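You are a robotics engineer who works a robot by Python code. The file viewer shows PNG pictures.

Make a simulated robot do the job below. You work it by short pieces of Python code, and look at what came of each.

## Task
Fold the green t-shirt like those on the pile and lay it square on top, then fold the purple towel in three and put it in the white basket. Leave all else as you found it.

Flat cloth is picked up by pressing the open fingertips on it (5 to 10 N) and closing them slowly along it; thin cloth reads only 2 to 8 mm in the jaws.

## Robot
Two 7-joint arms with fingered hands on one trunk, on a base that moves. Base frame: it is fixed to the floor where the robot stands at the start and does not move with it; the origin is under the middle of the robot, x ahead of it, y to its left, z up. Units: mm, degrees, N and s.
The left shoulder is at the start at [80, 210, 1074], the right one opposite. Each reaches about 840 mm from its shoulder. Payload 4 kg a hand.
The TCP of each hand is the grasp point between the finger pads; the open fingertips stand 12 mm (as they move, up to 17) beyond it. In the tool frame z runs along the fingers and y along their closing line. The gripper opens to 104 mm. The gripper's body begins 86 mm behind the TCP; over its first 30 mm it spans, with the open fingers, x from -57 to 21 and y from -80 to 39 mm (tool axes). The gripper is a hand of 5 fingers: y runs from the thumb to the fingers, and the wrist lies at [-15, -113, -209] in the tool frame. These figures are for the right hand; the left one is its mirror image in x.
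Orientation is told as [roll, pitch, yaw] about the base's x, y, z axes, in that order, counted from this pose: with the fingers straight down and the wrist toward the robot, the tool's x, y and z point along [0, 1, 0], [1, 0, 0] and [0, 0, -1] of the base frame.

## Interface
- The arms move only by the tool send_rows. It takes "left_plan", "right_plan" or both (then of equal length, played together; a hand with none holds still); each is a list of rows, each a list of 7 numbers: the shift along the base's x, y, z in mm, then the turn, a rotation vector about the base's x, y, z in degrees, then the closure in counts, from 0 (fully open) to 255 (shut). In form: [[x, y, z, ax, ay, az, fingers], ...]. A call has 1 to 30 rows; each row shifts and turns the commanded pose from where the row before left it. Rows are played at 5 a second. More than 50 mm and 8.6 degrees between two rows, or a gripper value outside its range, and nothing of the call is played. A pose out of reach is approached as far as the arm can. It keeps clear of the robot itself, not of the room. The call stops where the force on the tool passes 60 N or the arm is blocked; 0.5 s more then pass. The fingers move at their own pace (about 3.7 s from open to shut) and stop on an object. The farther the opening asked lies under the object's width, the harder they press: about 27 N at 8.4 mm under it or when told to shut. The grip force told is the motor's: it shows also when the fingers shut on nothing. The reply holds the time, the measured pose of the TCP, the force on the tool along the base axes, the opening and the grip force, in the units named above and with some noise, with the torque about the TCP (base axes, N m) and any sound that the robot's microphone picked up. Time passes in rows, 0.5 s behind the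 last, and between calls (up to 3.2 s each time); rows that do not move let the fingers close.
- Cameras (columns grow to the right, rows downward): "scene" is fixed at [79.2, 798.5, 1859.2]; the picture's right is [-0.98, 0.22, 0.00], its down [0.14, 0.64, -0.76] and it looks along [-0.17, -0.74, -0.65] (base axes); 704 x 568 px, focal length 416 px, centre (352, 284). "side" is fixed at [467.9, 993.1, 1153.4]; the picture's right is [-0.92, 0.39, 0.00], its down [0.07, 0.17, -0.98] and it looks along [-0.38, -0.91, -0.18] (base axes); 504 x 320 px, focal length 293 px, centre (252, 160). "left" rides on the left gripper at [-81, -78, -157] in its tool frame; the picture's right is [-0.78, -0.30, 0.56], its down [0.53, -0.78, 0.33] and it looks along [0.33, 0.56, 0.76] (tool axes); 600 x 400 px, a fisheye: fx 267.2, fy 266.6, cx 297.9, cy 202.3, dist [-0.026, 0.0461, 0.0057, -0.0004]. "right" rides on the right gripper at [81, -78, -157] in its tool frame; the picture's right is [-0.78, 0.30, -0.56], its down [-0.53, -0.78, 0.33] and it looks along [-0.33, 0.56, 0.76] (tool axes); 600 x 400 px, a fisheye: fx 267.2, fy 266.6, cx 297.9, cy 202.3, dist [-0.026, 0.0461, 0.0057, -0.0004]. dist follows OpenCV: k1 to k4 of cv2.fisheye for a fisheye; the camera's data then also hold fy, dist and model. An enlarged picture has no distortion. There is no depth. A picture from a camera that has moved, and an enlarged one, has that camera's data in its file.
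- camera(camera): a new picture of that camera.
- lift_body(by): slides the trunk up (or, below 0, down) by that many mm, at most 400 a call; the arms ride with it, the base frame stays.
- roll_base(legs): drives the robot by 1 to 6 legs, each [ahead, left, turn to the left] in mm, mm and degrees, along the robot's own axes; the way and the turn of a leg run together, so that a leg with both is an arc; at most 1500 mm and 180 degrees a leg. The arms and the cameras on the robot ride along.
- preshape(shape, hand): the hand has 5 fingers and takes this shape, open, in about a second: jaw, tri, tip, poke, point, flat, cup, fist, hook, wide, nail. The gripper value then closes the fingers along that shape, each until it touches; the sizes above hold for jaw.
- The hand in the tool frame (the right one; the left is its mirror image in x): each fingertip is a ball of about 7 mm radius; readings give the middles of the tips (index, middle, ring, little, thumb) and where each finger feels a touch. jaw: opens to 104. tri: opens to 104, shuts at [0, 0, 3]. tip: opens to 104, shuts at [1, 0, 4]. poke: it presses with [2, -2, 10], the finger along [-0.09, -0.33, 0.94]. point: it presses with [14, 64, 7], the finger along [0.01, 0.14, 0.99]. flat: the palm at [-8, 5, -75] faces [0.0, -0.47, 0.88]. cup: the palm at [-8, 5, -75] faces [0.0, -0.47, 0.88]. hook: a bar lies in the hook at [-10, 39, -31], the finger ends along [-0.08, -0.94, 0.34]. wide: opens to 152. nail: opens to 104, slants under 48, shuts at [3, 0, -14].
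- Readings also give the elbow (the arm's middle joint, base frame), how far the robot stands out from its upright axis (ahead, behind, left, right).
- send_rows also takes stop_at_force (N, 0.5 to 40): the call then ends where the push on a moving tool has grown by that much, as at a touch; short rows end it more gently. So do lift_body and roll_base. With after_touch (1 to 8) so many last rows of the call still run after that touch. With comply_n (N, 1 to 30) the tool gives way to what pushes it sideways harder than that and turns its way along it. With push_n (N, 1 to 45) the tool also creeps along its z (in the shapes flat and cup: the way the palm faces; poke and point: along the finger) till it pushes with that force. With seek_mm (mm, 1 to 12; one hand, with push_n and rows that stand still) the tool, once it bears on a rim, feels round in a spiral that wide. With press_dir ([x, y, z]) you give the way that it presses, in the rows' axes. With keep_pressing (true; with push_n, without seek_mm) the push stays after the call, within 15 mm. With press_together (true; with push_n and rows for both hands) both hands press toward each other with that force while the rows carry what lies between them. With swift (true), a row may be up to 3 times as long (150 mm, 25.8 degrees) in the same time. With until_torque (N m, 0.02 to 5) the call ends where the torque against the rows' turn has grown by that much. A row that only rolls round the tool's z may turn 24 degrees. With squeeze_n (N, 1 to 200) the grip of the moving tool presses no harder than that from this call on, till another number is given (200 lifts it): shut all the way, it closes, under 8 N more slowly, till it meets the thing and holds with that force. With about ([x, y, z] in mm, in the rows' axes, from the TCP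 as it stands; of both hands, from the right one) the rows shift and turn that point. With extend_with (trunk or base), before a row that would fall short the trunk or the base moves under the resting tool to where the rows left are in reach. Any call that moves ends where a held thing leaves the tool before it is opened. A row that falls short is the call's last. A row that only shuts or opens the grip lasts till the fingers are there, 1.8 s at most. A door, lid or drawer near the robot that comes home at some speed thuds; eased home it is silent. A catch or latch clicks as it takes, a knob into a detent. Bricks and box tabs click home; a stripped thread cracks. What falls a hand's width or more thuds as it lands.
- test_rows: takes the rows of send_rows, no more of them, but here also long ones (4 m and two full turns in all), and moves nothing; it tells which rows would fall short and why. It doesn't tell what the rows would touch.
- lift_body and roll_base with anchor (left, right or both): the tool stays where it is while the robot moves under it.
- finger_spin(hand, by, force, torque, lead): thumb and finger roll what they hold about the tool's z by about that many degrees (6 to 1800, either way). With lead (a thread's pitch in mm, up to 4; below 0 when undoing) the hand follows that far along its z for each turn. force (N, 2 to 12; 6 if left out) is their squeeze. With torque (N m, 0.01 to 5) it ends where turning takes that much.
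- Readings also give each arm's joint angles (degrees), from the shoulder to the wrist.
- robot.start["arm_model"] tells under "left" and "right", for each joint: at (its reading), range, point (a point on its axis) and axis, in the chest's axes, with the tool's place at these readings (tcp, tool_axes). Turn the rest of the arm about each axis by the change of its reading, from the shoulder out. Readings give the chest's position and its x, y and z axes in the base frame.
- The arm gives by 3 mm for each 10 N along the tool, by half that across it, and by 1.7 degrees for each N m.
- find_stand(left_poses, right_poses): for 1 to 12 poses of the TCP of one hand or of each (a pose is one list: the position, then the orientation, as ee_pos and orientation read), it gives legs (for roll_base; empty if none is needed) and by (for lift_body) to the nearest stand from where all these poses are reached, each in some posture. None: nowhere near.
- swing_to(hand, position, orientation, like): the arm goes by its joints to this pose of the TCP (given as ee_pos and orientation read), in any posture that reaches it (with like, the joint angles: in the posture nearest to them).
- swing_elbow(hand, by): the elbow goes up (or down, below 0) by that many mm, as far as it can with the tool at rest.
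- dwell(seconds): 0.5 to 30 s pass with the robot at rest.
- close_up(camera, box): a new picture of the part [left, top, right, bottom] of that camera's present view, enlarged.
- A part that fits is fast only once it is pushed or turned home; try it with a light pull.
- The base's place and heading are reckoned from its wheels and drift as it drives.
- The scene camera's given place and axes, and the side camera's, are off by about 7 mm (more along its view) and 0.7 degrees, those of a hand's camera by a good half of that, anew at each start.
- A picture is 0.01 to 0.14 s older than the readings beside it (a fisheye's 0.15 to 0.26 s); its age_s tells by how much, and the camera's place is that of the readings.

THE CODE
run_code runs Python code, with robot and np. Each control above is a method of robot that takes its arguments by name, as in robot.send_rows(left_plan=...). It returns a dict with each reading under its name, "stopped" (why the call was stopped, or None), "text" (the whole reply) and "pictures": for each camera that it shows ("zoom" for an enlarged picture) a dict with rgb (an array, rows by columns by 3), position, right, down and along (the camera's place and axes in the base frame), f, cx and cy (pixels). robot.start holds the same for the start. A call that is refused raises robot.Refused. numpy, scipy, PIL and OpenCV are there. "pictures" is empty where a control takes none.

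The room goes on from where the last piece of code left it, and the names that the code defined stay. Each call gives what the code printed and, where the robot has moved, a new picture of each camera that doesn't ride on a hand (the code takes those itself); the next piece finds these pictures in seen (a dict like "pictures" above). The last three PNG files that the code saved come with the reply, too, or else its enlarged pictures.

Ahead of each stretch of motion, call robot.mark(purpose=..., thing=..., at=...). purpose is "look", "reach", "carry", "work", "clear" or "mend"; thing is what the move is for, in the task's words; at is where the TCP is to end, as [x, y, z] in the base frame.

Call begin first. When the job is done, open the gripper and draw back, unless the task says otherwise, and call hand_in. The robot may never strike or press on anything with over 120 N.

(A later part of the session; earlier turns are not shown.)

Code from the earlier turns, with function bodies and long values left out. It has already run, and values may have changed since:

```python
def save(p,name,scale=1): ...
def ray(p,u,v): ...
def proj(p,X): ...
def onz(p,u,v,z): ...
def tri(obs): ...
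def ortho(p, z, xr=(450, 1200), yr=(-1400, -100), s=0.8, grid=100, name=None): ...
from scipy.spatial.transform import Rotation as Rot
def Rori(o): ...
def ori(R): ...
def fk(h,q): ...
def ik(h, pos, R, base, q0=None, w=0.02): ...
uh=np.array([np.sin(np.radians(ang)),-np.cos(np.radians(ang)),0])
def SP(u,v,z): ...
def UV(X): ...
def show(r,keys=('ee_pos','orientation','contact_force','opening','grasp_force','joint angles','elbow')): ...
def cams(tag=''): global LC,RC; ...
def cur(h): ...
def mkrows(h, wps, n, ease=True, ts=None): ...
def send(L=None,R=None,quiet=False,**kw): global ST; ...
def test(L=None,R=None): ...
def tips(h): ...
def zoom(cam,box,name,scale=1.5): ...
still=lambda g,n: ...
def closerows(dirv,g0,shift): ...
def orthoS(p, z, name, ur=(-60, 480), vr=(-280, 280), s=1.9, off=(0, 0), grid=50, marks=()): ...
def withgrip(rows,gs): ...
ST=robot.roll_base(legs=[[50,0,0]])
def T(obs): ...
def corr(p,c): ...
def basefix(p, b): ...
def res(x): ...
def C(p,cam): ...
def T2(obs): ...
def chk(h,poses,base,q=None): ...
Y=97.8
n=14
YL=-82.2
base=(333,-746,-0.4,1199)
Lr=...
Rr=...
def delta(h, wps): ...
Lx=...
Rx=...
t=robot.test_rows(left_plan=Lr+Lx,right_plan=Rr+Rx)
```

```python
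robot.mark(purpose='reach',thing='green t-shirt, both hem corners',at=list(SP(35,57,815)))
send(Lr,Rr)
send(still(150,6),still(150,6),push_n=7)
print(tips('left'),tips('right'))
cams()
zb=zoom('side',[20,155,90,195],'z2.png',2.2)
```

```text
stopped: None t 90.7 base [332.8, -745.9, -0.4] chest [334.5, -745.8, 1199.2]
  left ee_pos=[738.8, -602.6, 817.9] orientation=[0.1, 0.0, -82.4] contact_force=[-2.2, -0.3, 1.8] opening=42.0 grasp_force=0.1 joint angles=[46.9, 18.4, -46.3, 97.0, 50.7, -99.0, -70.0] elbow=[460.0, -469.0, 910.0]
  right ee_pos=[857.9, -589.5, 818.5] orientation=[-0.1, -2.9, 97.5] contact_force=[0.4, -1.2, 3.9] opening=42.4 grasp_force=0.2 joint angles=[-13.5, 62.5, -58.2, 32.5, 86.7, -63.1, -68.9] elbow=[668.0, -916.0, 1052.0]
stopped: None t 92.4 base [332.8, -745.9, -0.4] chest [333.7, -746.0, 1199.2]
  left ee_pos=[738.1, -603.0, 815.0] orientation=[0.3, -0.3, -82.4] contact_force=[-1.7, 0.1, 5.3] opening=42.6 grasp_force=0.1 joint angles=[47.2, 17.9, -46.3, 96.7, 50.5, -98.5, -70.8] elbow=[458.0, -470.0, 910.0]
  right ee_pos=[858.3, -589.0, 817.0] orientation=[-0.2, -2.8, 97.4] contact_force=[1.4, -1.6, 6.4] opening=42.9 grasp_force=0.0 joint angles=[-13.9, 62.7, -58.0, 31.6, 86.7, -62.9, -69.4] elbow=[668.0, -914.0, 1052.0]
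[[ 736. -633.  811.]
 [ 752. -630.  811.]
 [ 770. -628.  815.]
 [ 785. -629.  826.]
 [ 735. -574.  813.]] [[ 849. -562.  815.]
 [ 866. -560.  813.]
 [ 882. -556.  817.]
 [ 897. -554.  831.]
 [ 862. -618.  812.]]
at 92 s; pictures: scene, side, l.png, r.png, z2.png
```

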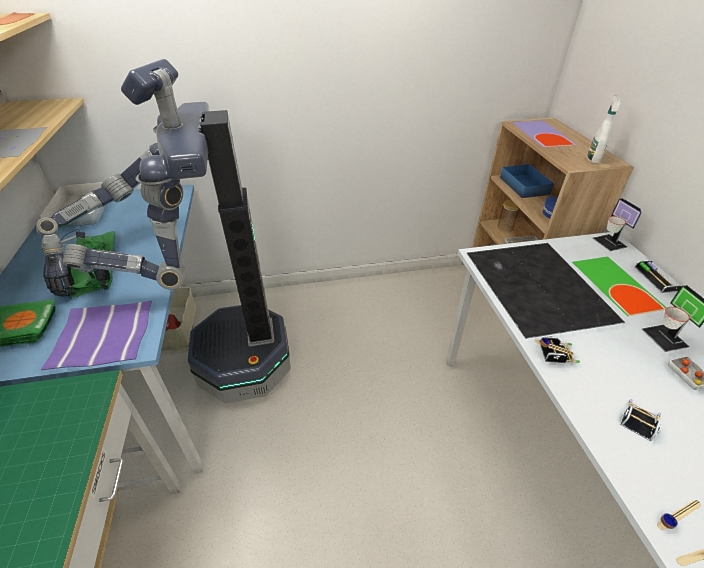

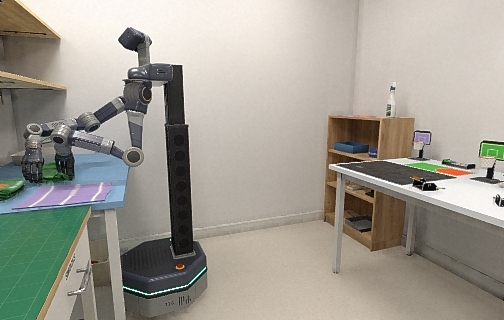

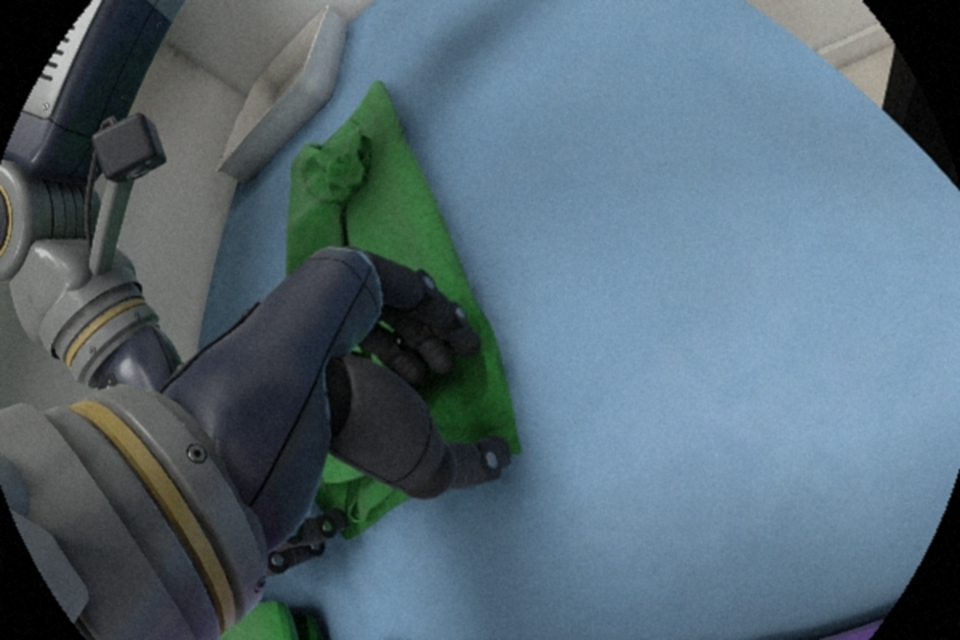

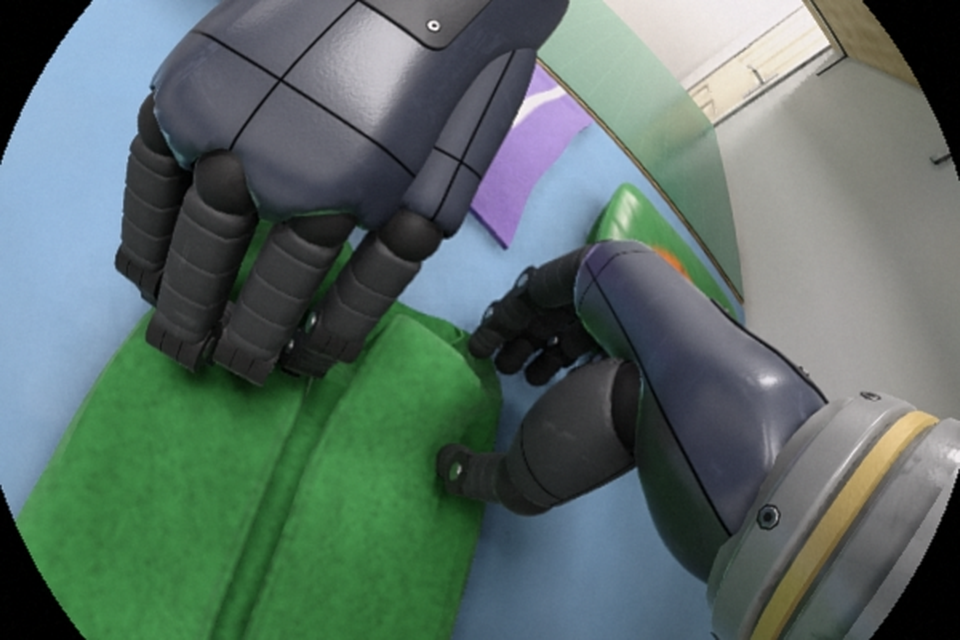

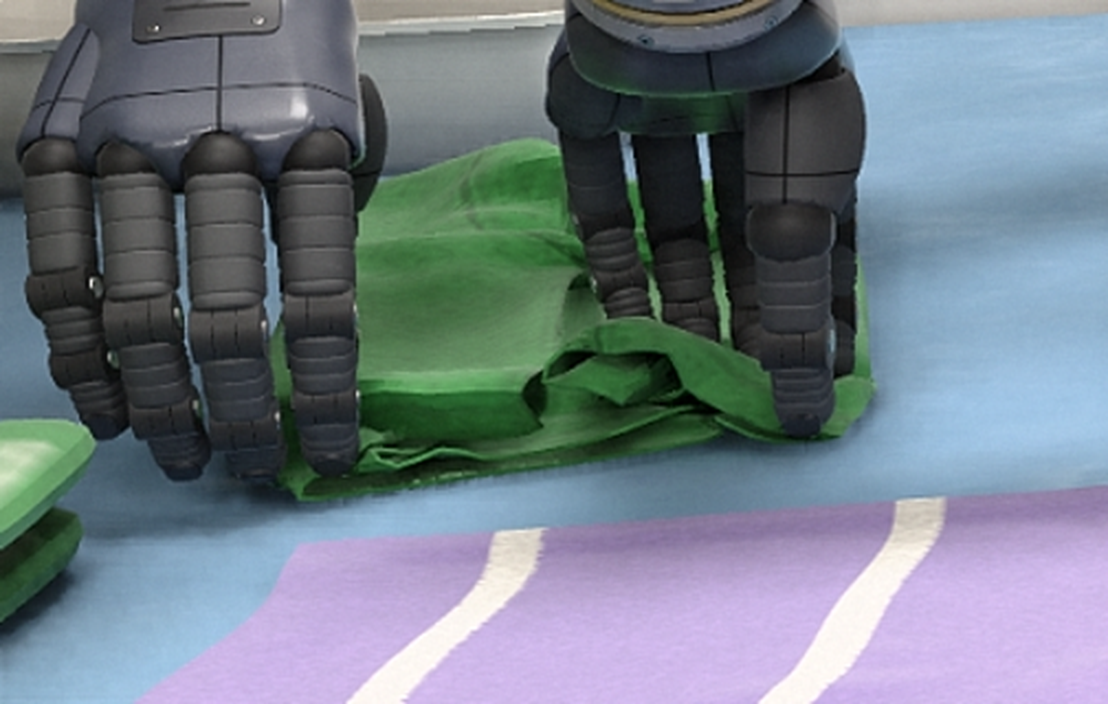

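```python
robot.mark(purpose='work',thing='green t-shirt, pinch both hem corners',at=list(SP(51,57,815)))
send(closerows(uh,150,13),closerows(uh,150,16),push_n=8)
print(ST['left_fingertips'],ST['right_fingertips'])
zb=zoom('side',[20,155,90,195],'z1.png',2.2)
if min(ST['left_opening'],ST['right_opening'])>2:
    robot.mark(purpose='work',thing='green t-shirt, fold the hem up to the collar',at=list(SP(378,82,848)))
    Lr=mkrows('left',[(SP(60,-64,838),[0,1,YL],255),(SP(100,-67,885),[0,4,YL],255)],9)
    Rr=mkrows('right',[(SP(62,58,840),[0,-3,Y],255),(SP(102,65,887),[0,-5,Y-2],255)],9)
    send(Lr,Rr)
    print(ST['left_fingertips'],ST['right_fingertips'])
zb=zoom('side',[15,135,105,195],'z2.png',2.2)
LC=robot.camera(camera='left')['pictures']['left'];save(LC,'l.png',1.6)
```

```text
stopped: None t 95.1 base [332.7, -745.9, -0.4] chest [332.3, -746.4, 1199.3]
  left ee_pos=[739.8, -616.2, 813.4] orientation=[0.4, -0.3, -82.3] contact_force=[-1.9, 1.9, 7.3] opening=5.5 grasp_force=26.9 joint angles=[45.2, 17.9, -46.8, 96.3, 50.1, -96.8, -69.2] elbow=[460.0, -472.0, 910.0]
  right ee_pos=[859.2, -604.6, 814.0] orientation=[-0.2, -3.3, 97.5] contact_force=[1.3, -0.7, 10.4] opening=5.2 grasp_force=27.0 joint angles=[-11.3, 61.3, -57.7, 33.6, 86.4, -63.7, -70.5] elbow=[666.0, -927.0, 1046.0]
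[[-9.3, 12.3, 3.9], [10.7, 6.1, 1.9], [27.6, 5.4, -0.6], [43.1, 8.3, -11.4], [-3.5, -0.4, -1.4]] [[4.7, 12.4, 4.1], [-11.9, 7.6, 2.1], [-28.3, 3.6, -0.3], [-43.3, 6.4, -12.0], [0.6, -1.1, 0.4]]
stopped: None t 98.4 base [332.8, -745.9, -0.4] chest [334.8, -746.2, 1199.2]
  left ee_pos=[740.9, -666.8, 880.9] orientation=[-0.3, 4.0, -82.4] contact_force=[-0.6, 1.3, -0.5] opening=1.3 grasp_force=27.3 joint angles=[31.9, 28.6, -46.7, 102.7, 51.9, -100.6, -47.6] elbow=[518.0, -457.0, 929.0]
  right ee_pos=[873.1, -655.1, 882.2] orientation=[0.2, -4.4, 96.0] contact_force=[1.2, 0.1, -1.6] opening=2.5 grasp_force=26.9 joint angles=[-0.2, 63.1, -56.5, 47.4, 84.4, -72.4, -63.2] elbow=[671.0, -976.0, 1054.0]
[[-6.2, 10.9, 5.3], [12.2, 9.5, 4.2], [28.3, 2.9, 0.3], [44.0, 4.0, -11.7], [2.9, 3.1, -1.6]] [[4.3, 12.9, 4.3], [-11.1, 7.1, 3.0], [-28.7, 2.9, -0.3], [-42.3, 3.6, -12.4], [2.7, -0.9, 0.0]]
at 98 s; pictures: scene, side, z1.png, z2.png, l.png
```

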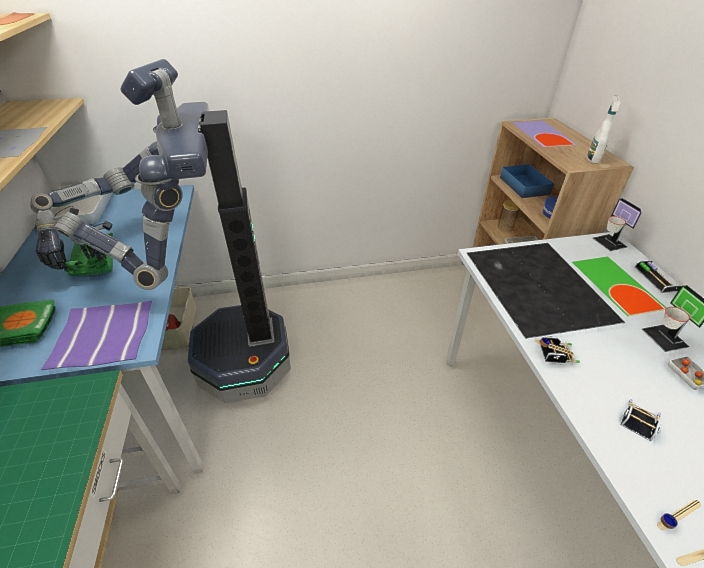

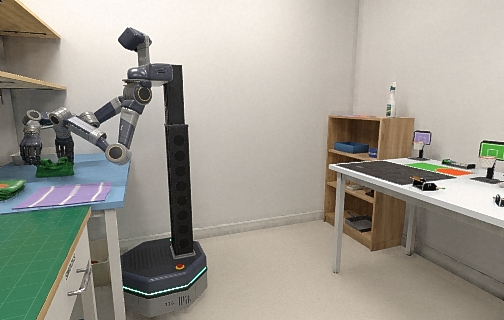

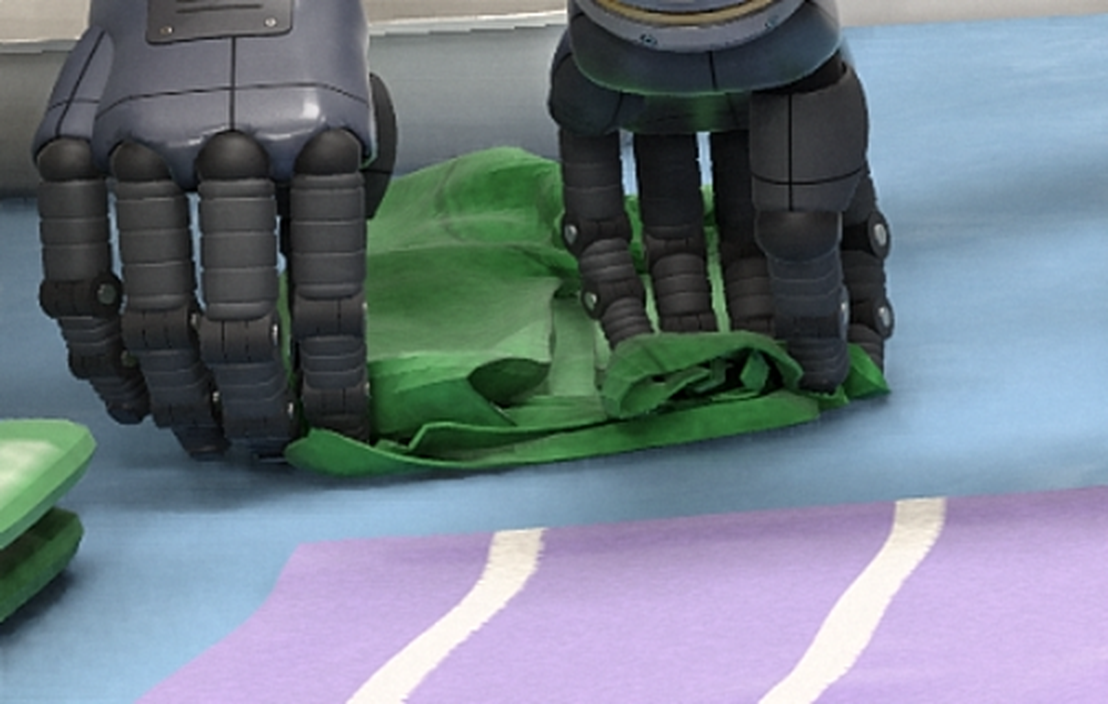

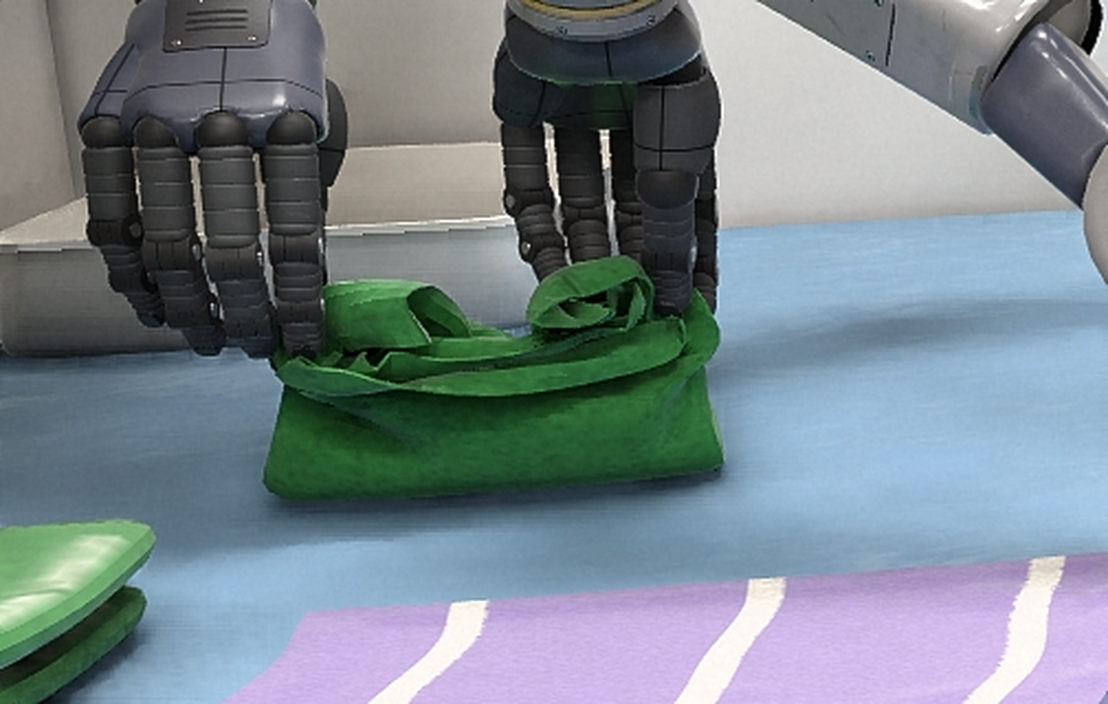

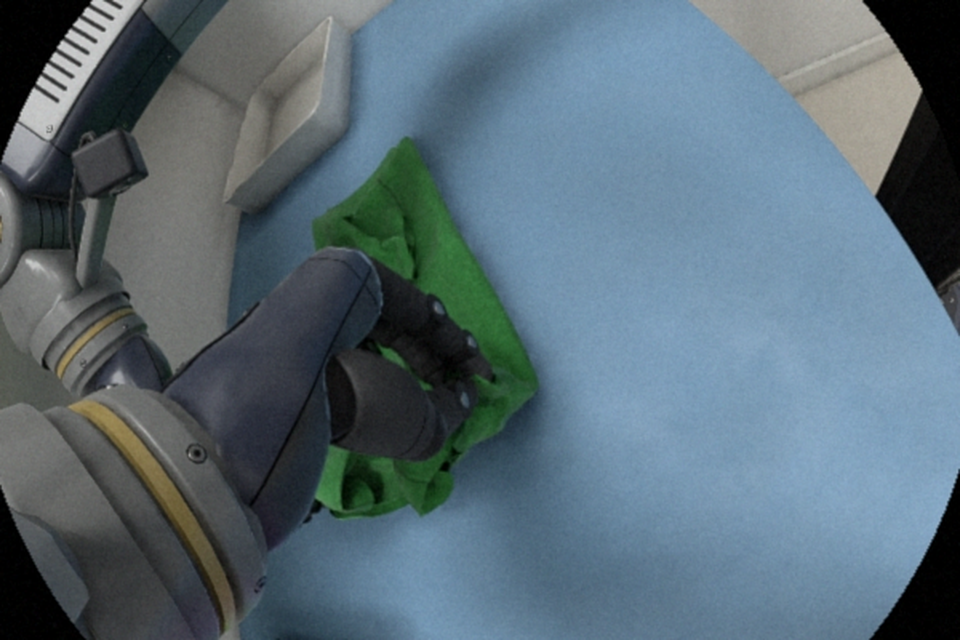

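```python
X=onz(C(LC,'left'),408/1.6,139/1.6,818);print('near shoulder',UV(X))
Lr=mkrows('left',[(SP(160,-67,935),[0,8,YL],255),(SP(222,-66,955),[0,12,YL],255),(SP(290,-63,922),[0,17,YL],255),(SP(345,-60,872),[0,21,YL],255)],18)
Rr=mkrows('right',[(SP(162,71,935),[0,-8,93],255),(SP(224,75,955),[0,-12,90],255),(SP(292,79,922),[0,-17,86],255),(SP(347,82,872),[0,-20,84],255)],18)
t=robot.test_rows(left_plan=Lr,right_plan=Rr);print(t['text'][:200])
if 'every row is in reach' in t['text']:
    send(Lr,Rr)
cams()
zs=zoom('scene',[55,205,145,285],'z.png')
```

```text
near shoulder [400. -58.]
every row is in reach
left fingertips at the last pose, as now bent (base frame): [[771.0, -918.0, 864.0], [788.0, -914.0, 866.0], [804.0, -908.0, 871.0], [819.0, -911.0, 882.0], [779.0, -912.0, 873.0
stopped: None t 103.2 base [332.8, -745.9, -0.4] chest [335.1, -748.1, 1199.1]
  left ee_pos=[775.2, -908.9, 872.3] orientation=[0.2, 21.0, -82.2] contact_force=[1.3, 0.1, -0.9] opening=1.2 grasp_force=27.7 joint angles=[-19.9, 59.7, -50.2, 57.4, 47.8, -86.0, -20.2] elbow=[656.0, -612.0, 1037.0]
  right ee_pos=[916.8, -896.4, 872.9] orientation=[0.1, -20.1, 83.9] contact_force=[-0.1, -3.3, -0.9] opening=2.4 grasp_force=27.0 joint angles=[29.5, 55.9, -47.5, 44.3, 94.6, -83.8, -86.8] elbow=[610.0, -1091.0, 1020.0]
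at 103 s; pictures: scene, side, l.png, r.png, z.png
```

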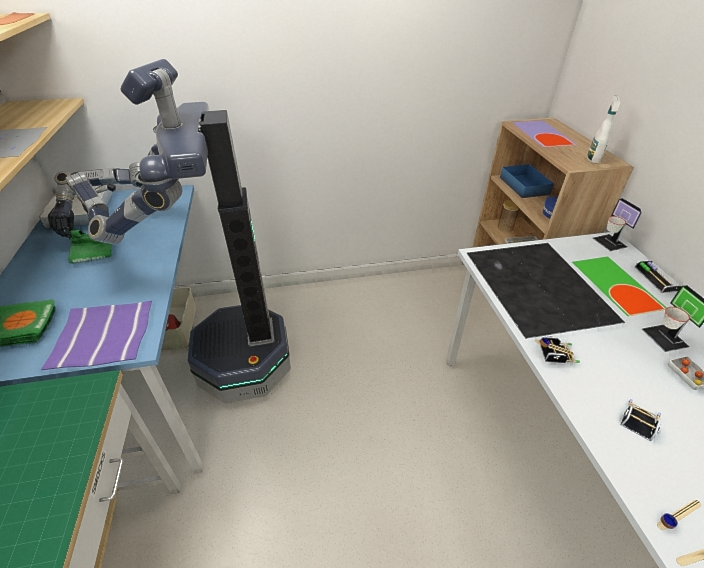

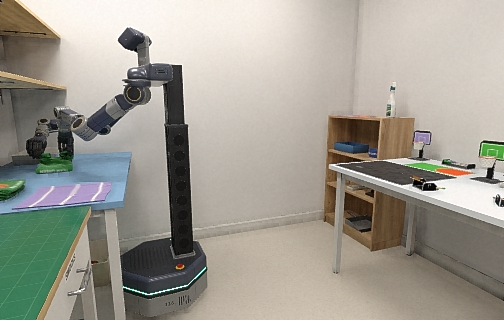

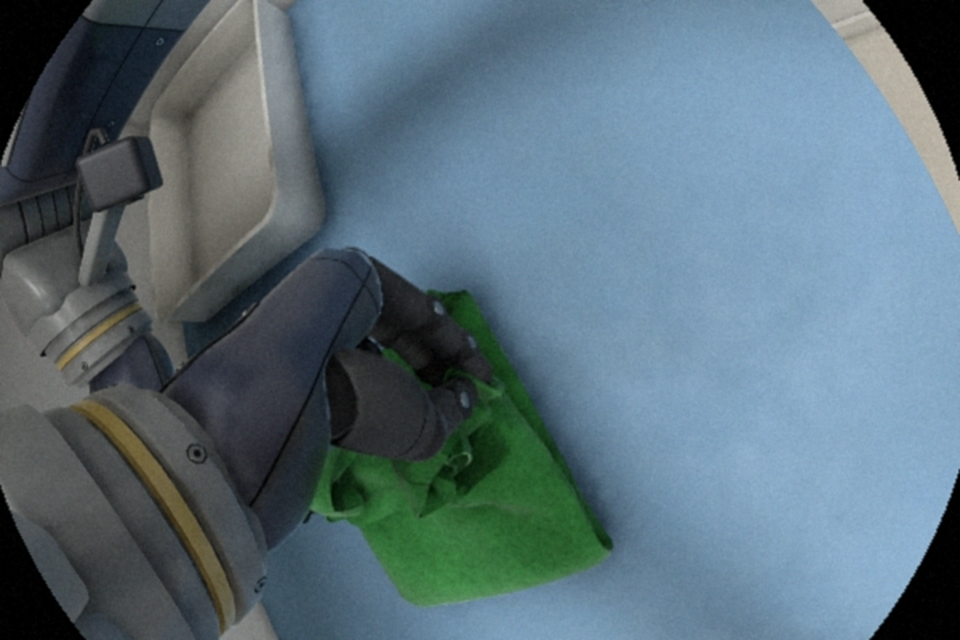

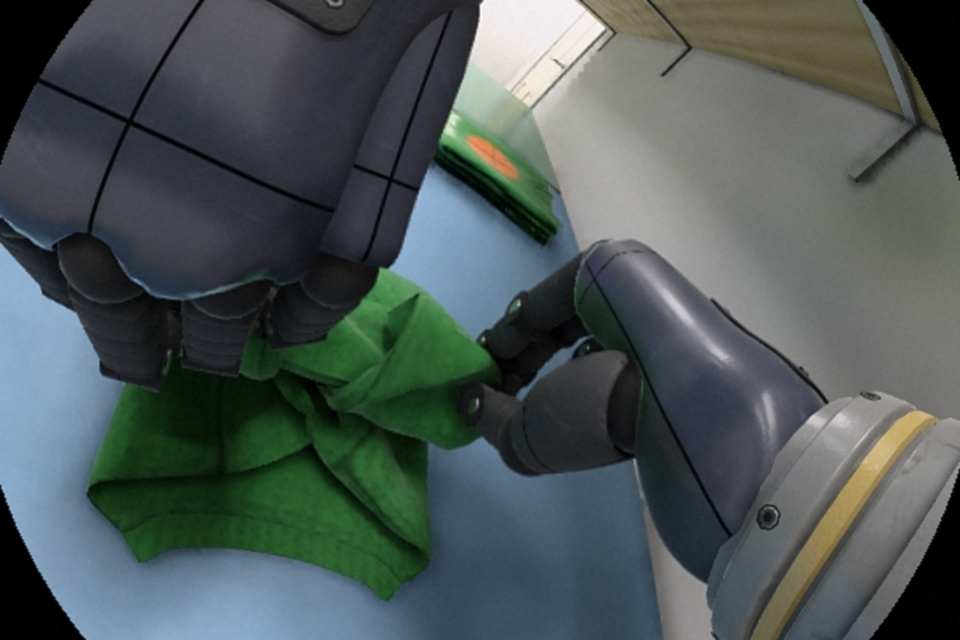

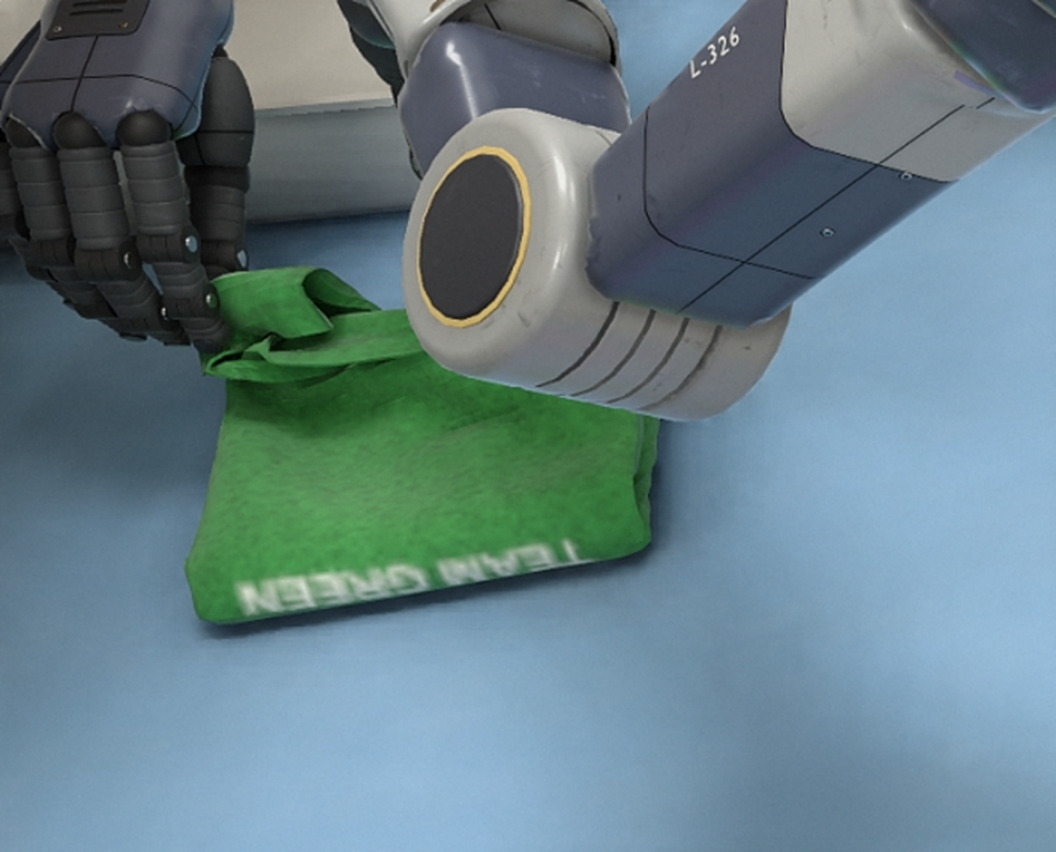

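```python
orthoS(C(RC,'right'),808,'o1.png',marks=(-70,90),vr=(-140,160),ur=(150,500),s=2.6);orthoS(C(LC,'left'),815,'o2.png',marks=(-70,90),vr=(-140,160),ur=(150,500),s=2.6)
orthoS(C(zs,'scene'),812,'o3.png',marks=(-70,90),vr=(-140,160),ur=(150,500),s=2.6)
```

```text
at 103 s; pictures: o1.png, o2.png, o3.png
```

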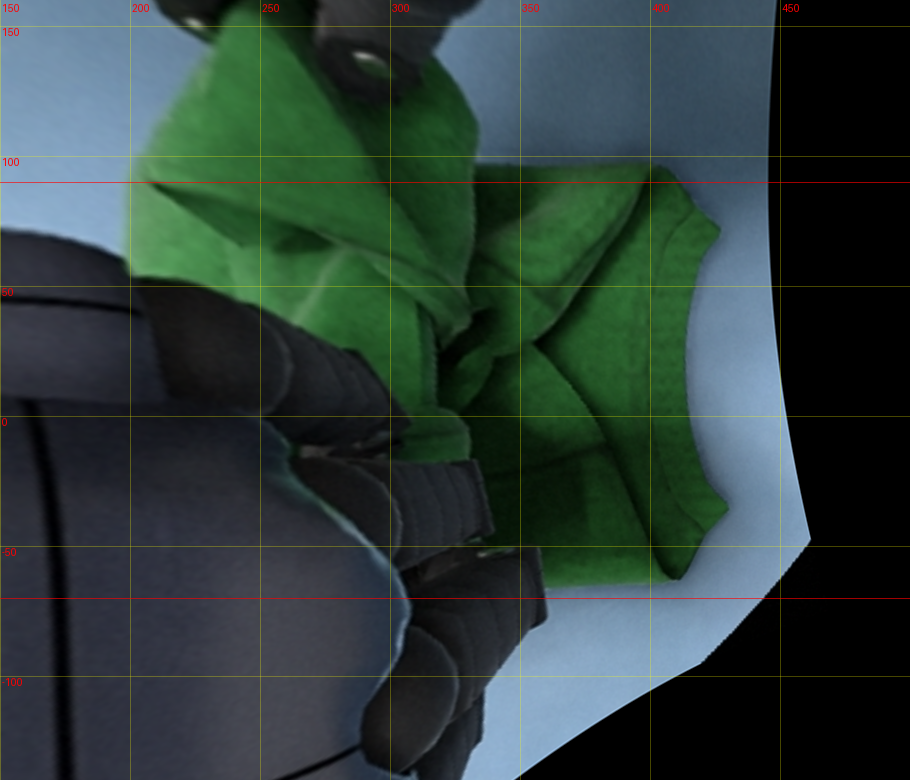

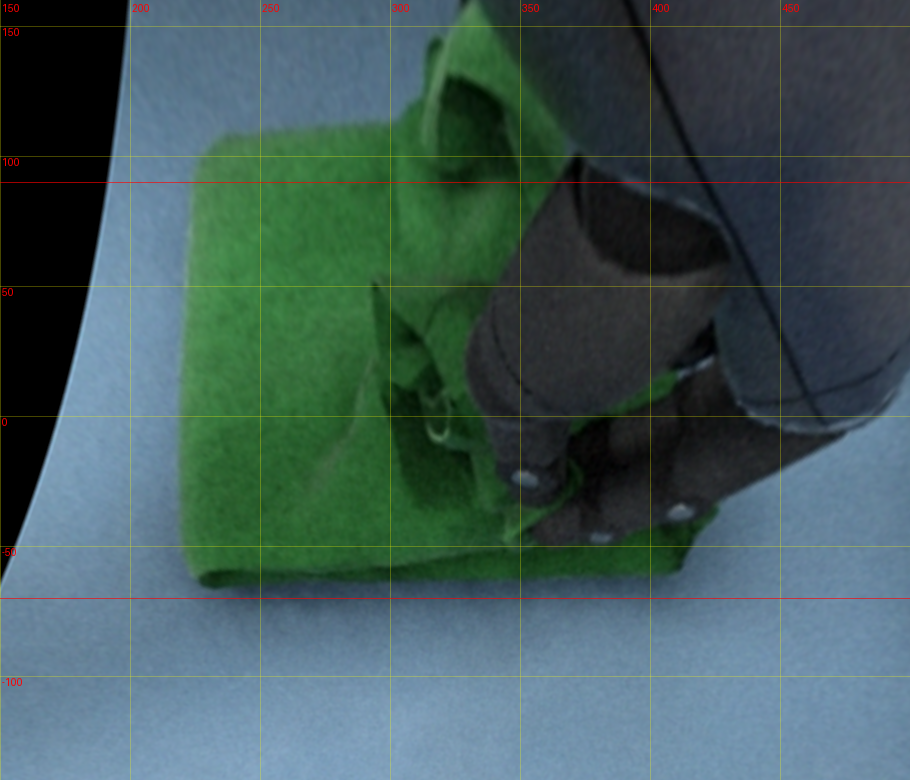

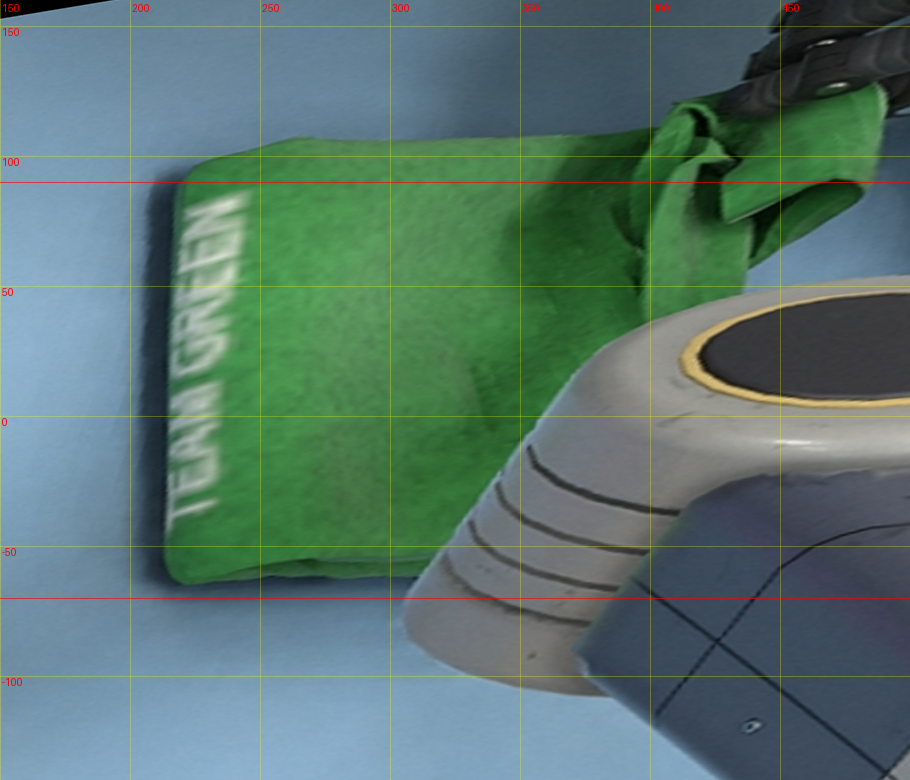

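```python
Lr=mkrows('left',[(SP(342,-59,842),[0,24,YL],255)],6)
Rr=mkrows('right',[(SP(342,80,842),[0,-20,85],255)],6)
send(Lr,Rr)
robot.mark(purpose='clear',thing='green t-shirt, hem',at=list(SP(342,72,843)))
n=6
Lr=withgrip(mkrows('left',[(SP(340,-54,843),[0,6,YL],165)],n,ease=False),[190,178,165,165,165,165])
Rr=withgrip(mkrows('right',[(SP(338,73,843),[0,-3,92],165)],n,ease=False),[190,178,165,165,165,165])
t=robot.test_rows(left_plan=Lr,right_plan=Rr);print(t['text'][:100])
if 'every row is in reach' in t['text']:
    send(Lr,Rr)
cams()
zb=zoom('side',[20,145,90,190],'z2.png',2.2)
```

```text
stopped: None t 104.9 base [332.8, -745.9, -0.4] chest [335.2, -748.2, 1199.1]
  left ee_pos=[775.7, -906.4, 842.8] orientation=[0.1, 24.2, -82.3] contact_force=[-0.2, 0.1, 1.0] opening=1.2 grasp_force=27.0 joint angles=[-22.1, 59.2, -51.1, 52.0, 46.7, -84.2, -21.6] elbow=[651.0, -620.0, 1035.0]
  right ee_pos=[914.4, -891.5, 841.9] orientation=[0.1, -20.3, 85.0] contact_force=[-0.9, -1.7, 1.2] opening=2.2 grasp_force=27.2 joint angles=[27.4, 54.5, -47.0, 39.6, 94.3, -82.9, -92.0] elbow=[611.0, -1081.0, 1014.0]
every row is in reach
left fingertips at the last pose, as now bent (base frame): [[776.0, -915.0, 8
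stopped: None t 106.7 base [332.8, -745.9, -0.4] chest [335.1, -747.7, 1198.7]
  left ee_pos=[780.0, -904.1, 842.6] orientation=[-0.2, 6.2, -82.3] contact_force=[-1.0, 0.3, 0.1] opening=38.7 grasp_force=5.0 joint angles=[-10.8, 47.9, -47.7, 67.4, 47.9, -74.0, -27.1] elbow=[626.0, -566.0, 987.0]
  right ee_pos=[906.5, -887.2, 843.1] orientation=[-0.2, -2.9, 91.8] contact_force=[2.3, -1.9, 1.1] opening=37.4 grasp_force=0.1 joint angles=[25.0, 59.6, -56.6, 46.0, 85.5, -83.3, -83.3] elbow=[630.0, -1082.0, 1038.0]
at 107 s; pictures: scene, side, l.png, r.png, z2.png
```

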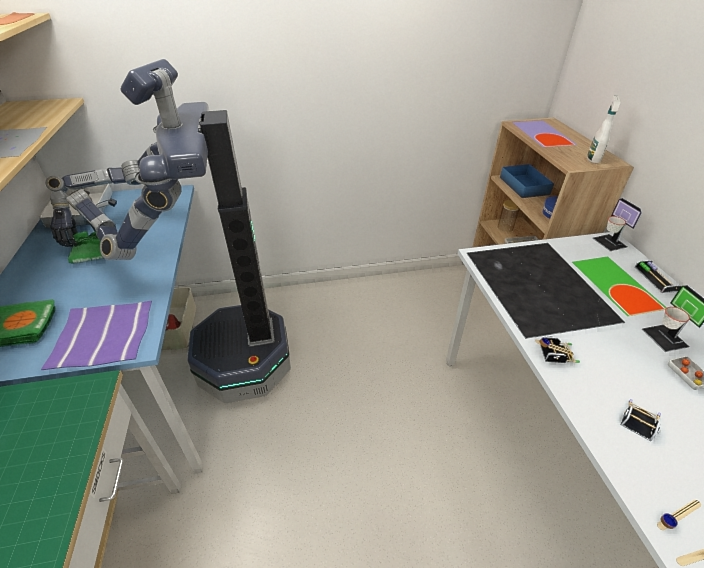

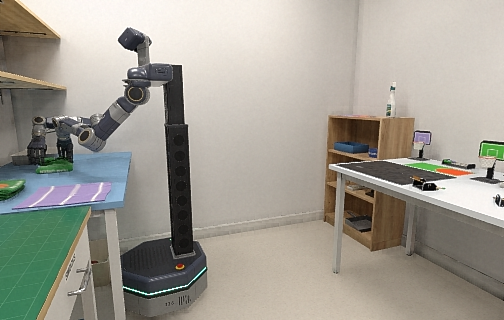

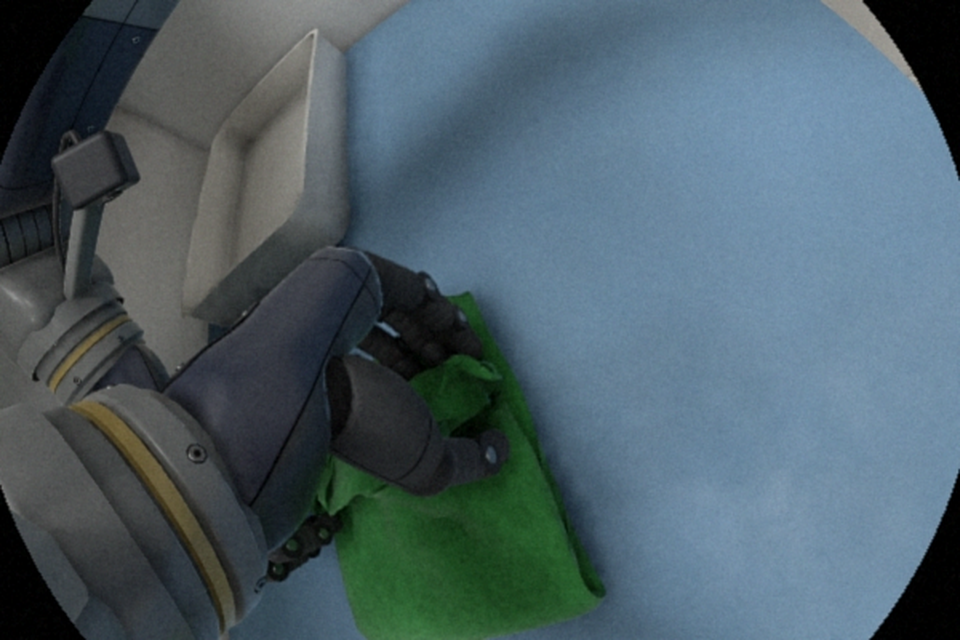

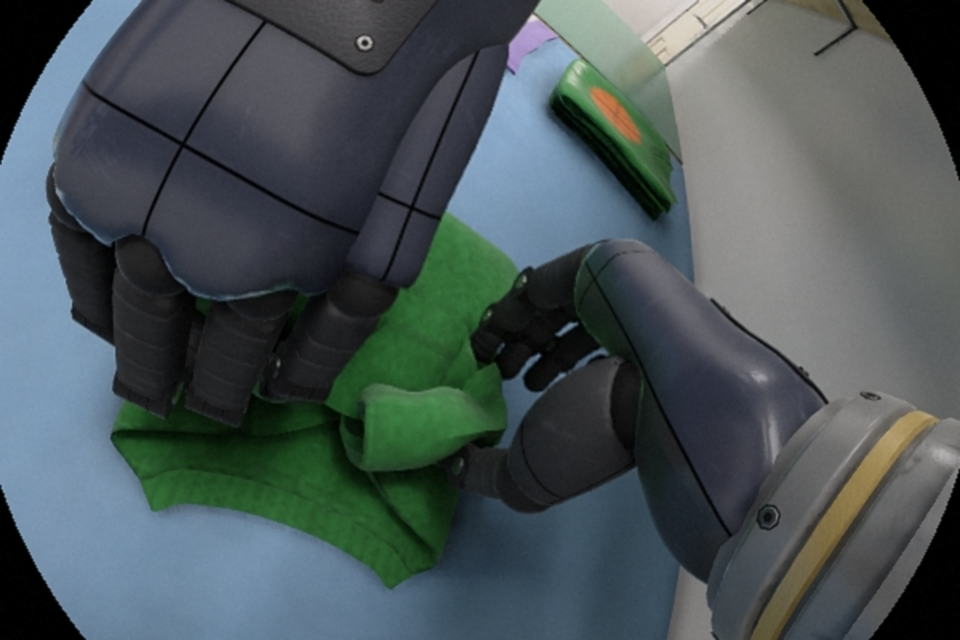

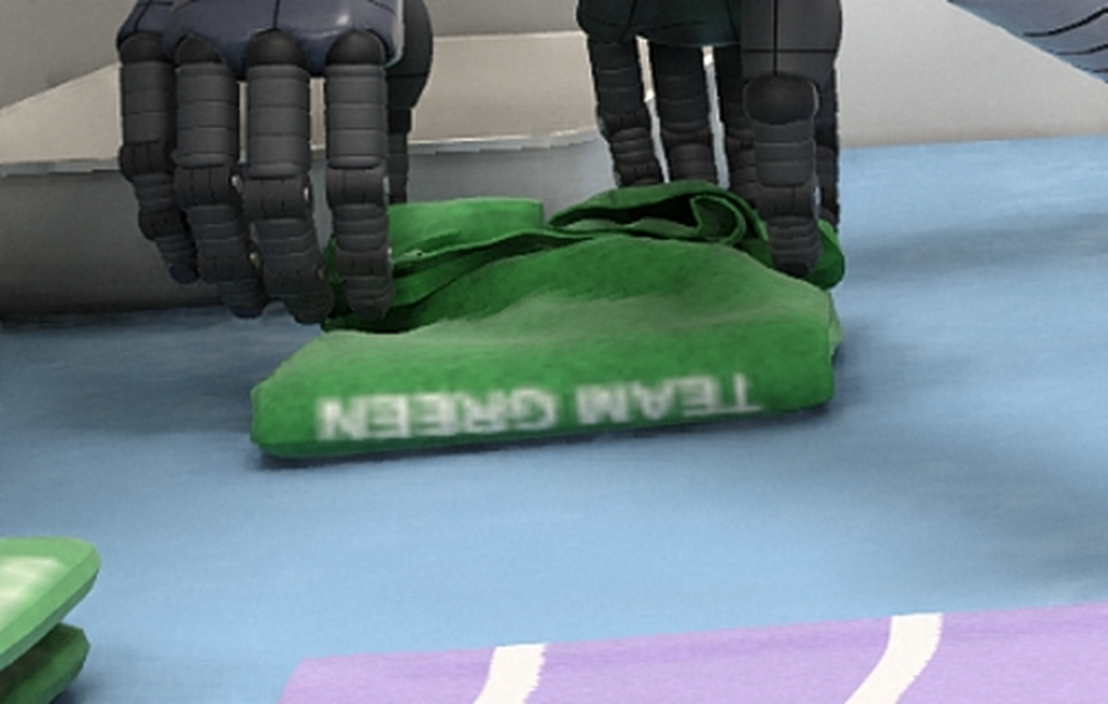

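```python
robot.mark(purpose='work',thing='green t-shirt, smooth the hem forward',at=list(SP(420,66,845)))
n=11
Lr=mkrows('left',[(SP(370,-49,844),[0,-6,YL],165),(SP(420,-46,843),[0,-10,YL],165)],n)
Rr=mkrows('right',[(SP(368,68,844),[0,7,96],165),(SP(420,69,843),[0,10,97],165)],n)
t=robot.test_rows(left_plan=Lr,right_plan=Rr);print(t['text'][:100])
if 'every row is in reach' in t['text']:
    send(Lr,Rr)
cams()
zb=zoom('side',[20,145,90,190],'z2.png',2.2)
```

```text
every row is in reach
left fingertips at the last pose, as now bent (base frame): [[796.0, -1009.0, 
stopped: stopped in row 3 (left hand): the held thing left the tool; the commanded pose is now the measured one t 107.5 base [332.8, -745.9, -0.4] chest [335.1, -747.6, 1199.2]
  left ee_pos=[783.6, -911.9, 842.6] orientation=[-0.1, 0.9, -81.7] contact_force=[-1.8, 0.7, 0.5] opening=36.4 grasp_force=0.1 joint angles=[-8.8, 45.7, -48.0, 68.8, 49.7, -69.0, -28.9] elbow=[619.0, -557.0, 980.0]
  right ee_pos=[905.2, -896.3, 843.6] orientation=[0.1, 1.2, 93.9] contact_force=[2.0, 0.3, 0.9] opening=37.4 grasp_force=0.1 joint angles=[24.6, 61.1, -58.2, 46.0, 83.5, -84.7, -83.2] elbow=[635.0, -1083.0, 1045.0]
at 108 s; pictures: scene, side, l.png, r.png, z2.png
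```

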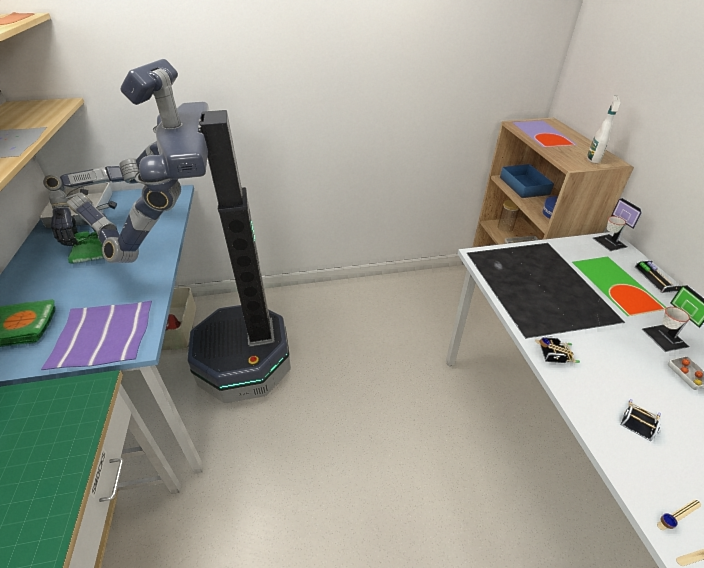

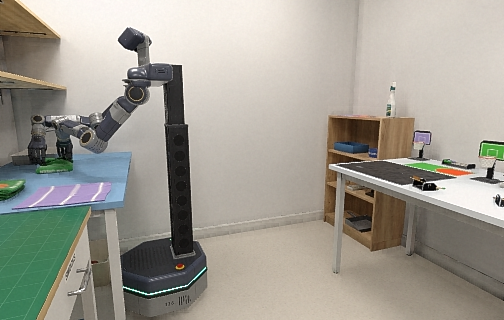

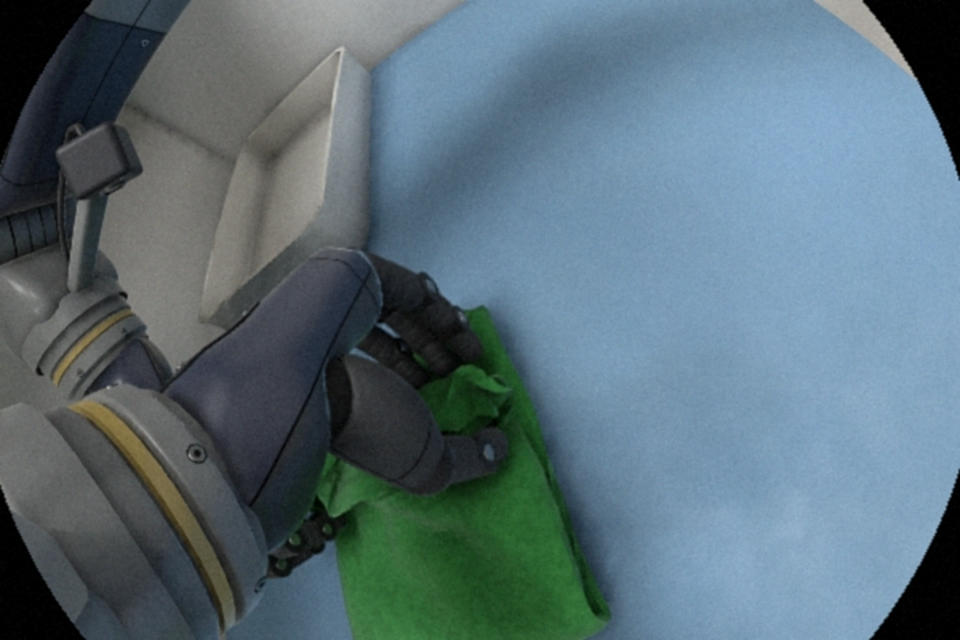

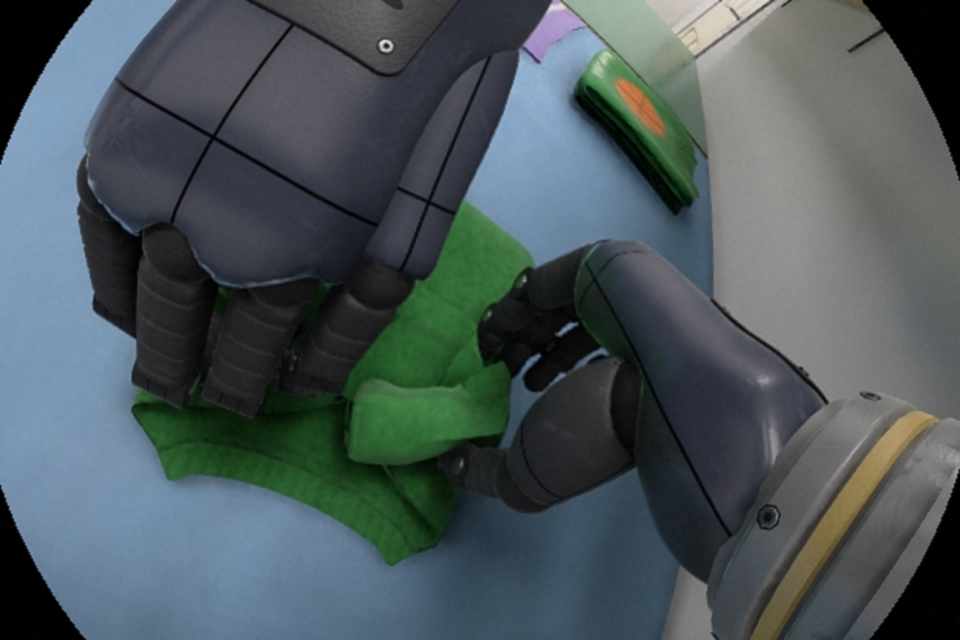

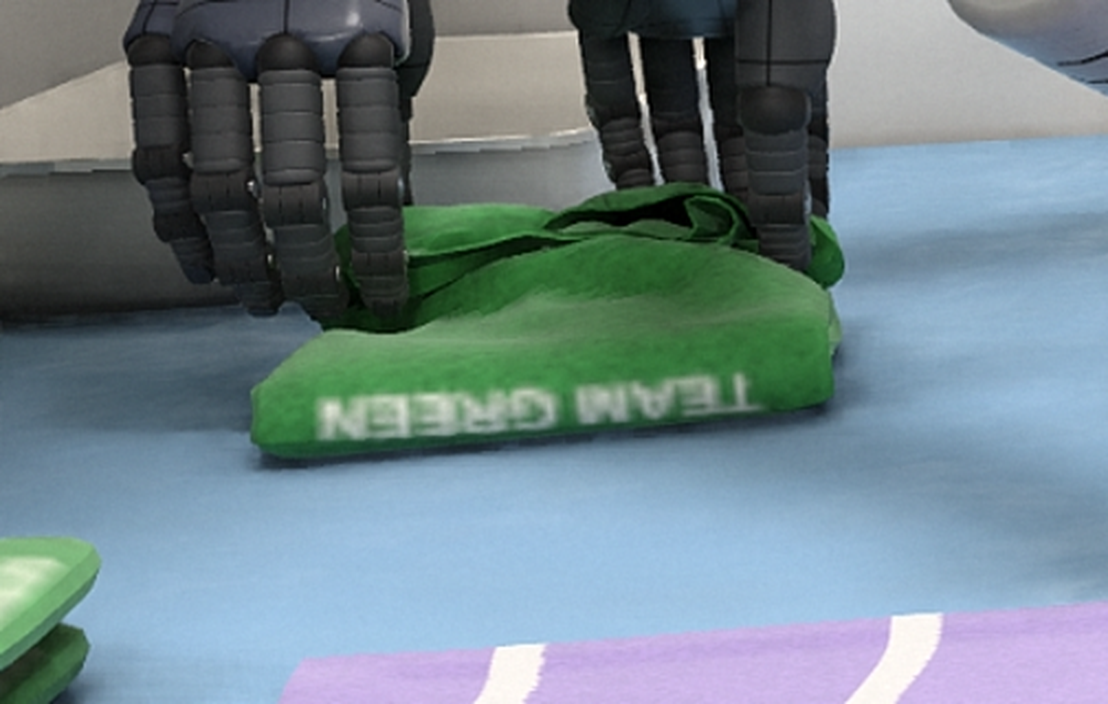

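```python
n=10
Lr=mkrows('left',[(SP(372,-48,844),[0,-7,YL],165),(SP(420,-46,843),[0,-10,YL],165)],n)
Rr=mkrows('right',[(SP(370,67,844),[0,7,96],165),(SP(420,68,843),[0,10,97],165)],n)
send(Lr,Rr)
cams()
zb=zoom('side',[20,145,90,190],'z2.png',2.2)
```

```text
stopped: None t 110.0 base [332.8, -745.9, -0.4] chest [335.2, -748.2, 1199.2]
  left ee_pos=[797.3, -983.1, 842.6] orientation=[-0.2, -9.9, -82.3] contact_force=[0.0, 0.3, 0.2] opening=36.8 grasp_force=0.0 joint angles=[-17.1, 47.7, -43.4, 57.4, 56.4, -54.9, -36.2] elbow=[620.0, -589.0, 987.0]
  right ee_pos=[910.7, -970.4, 843.4] orientation=[-0.1, 10.0, 96.7] contact_force=[0.6, 1.3, 0.6] opening=37.4 grasp_force=0.1 joint angles=[27.7, 64.6, -60.2, 43.0, 78.5, -88.8, -89.3] elbow=[635.0, -1099.0, 1061.0]
at 110 s; pictures: scene, side, l.png, r.png, z2.png
```

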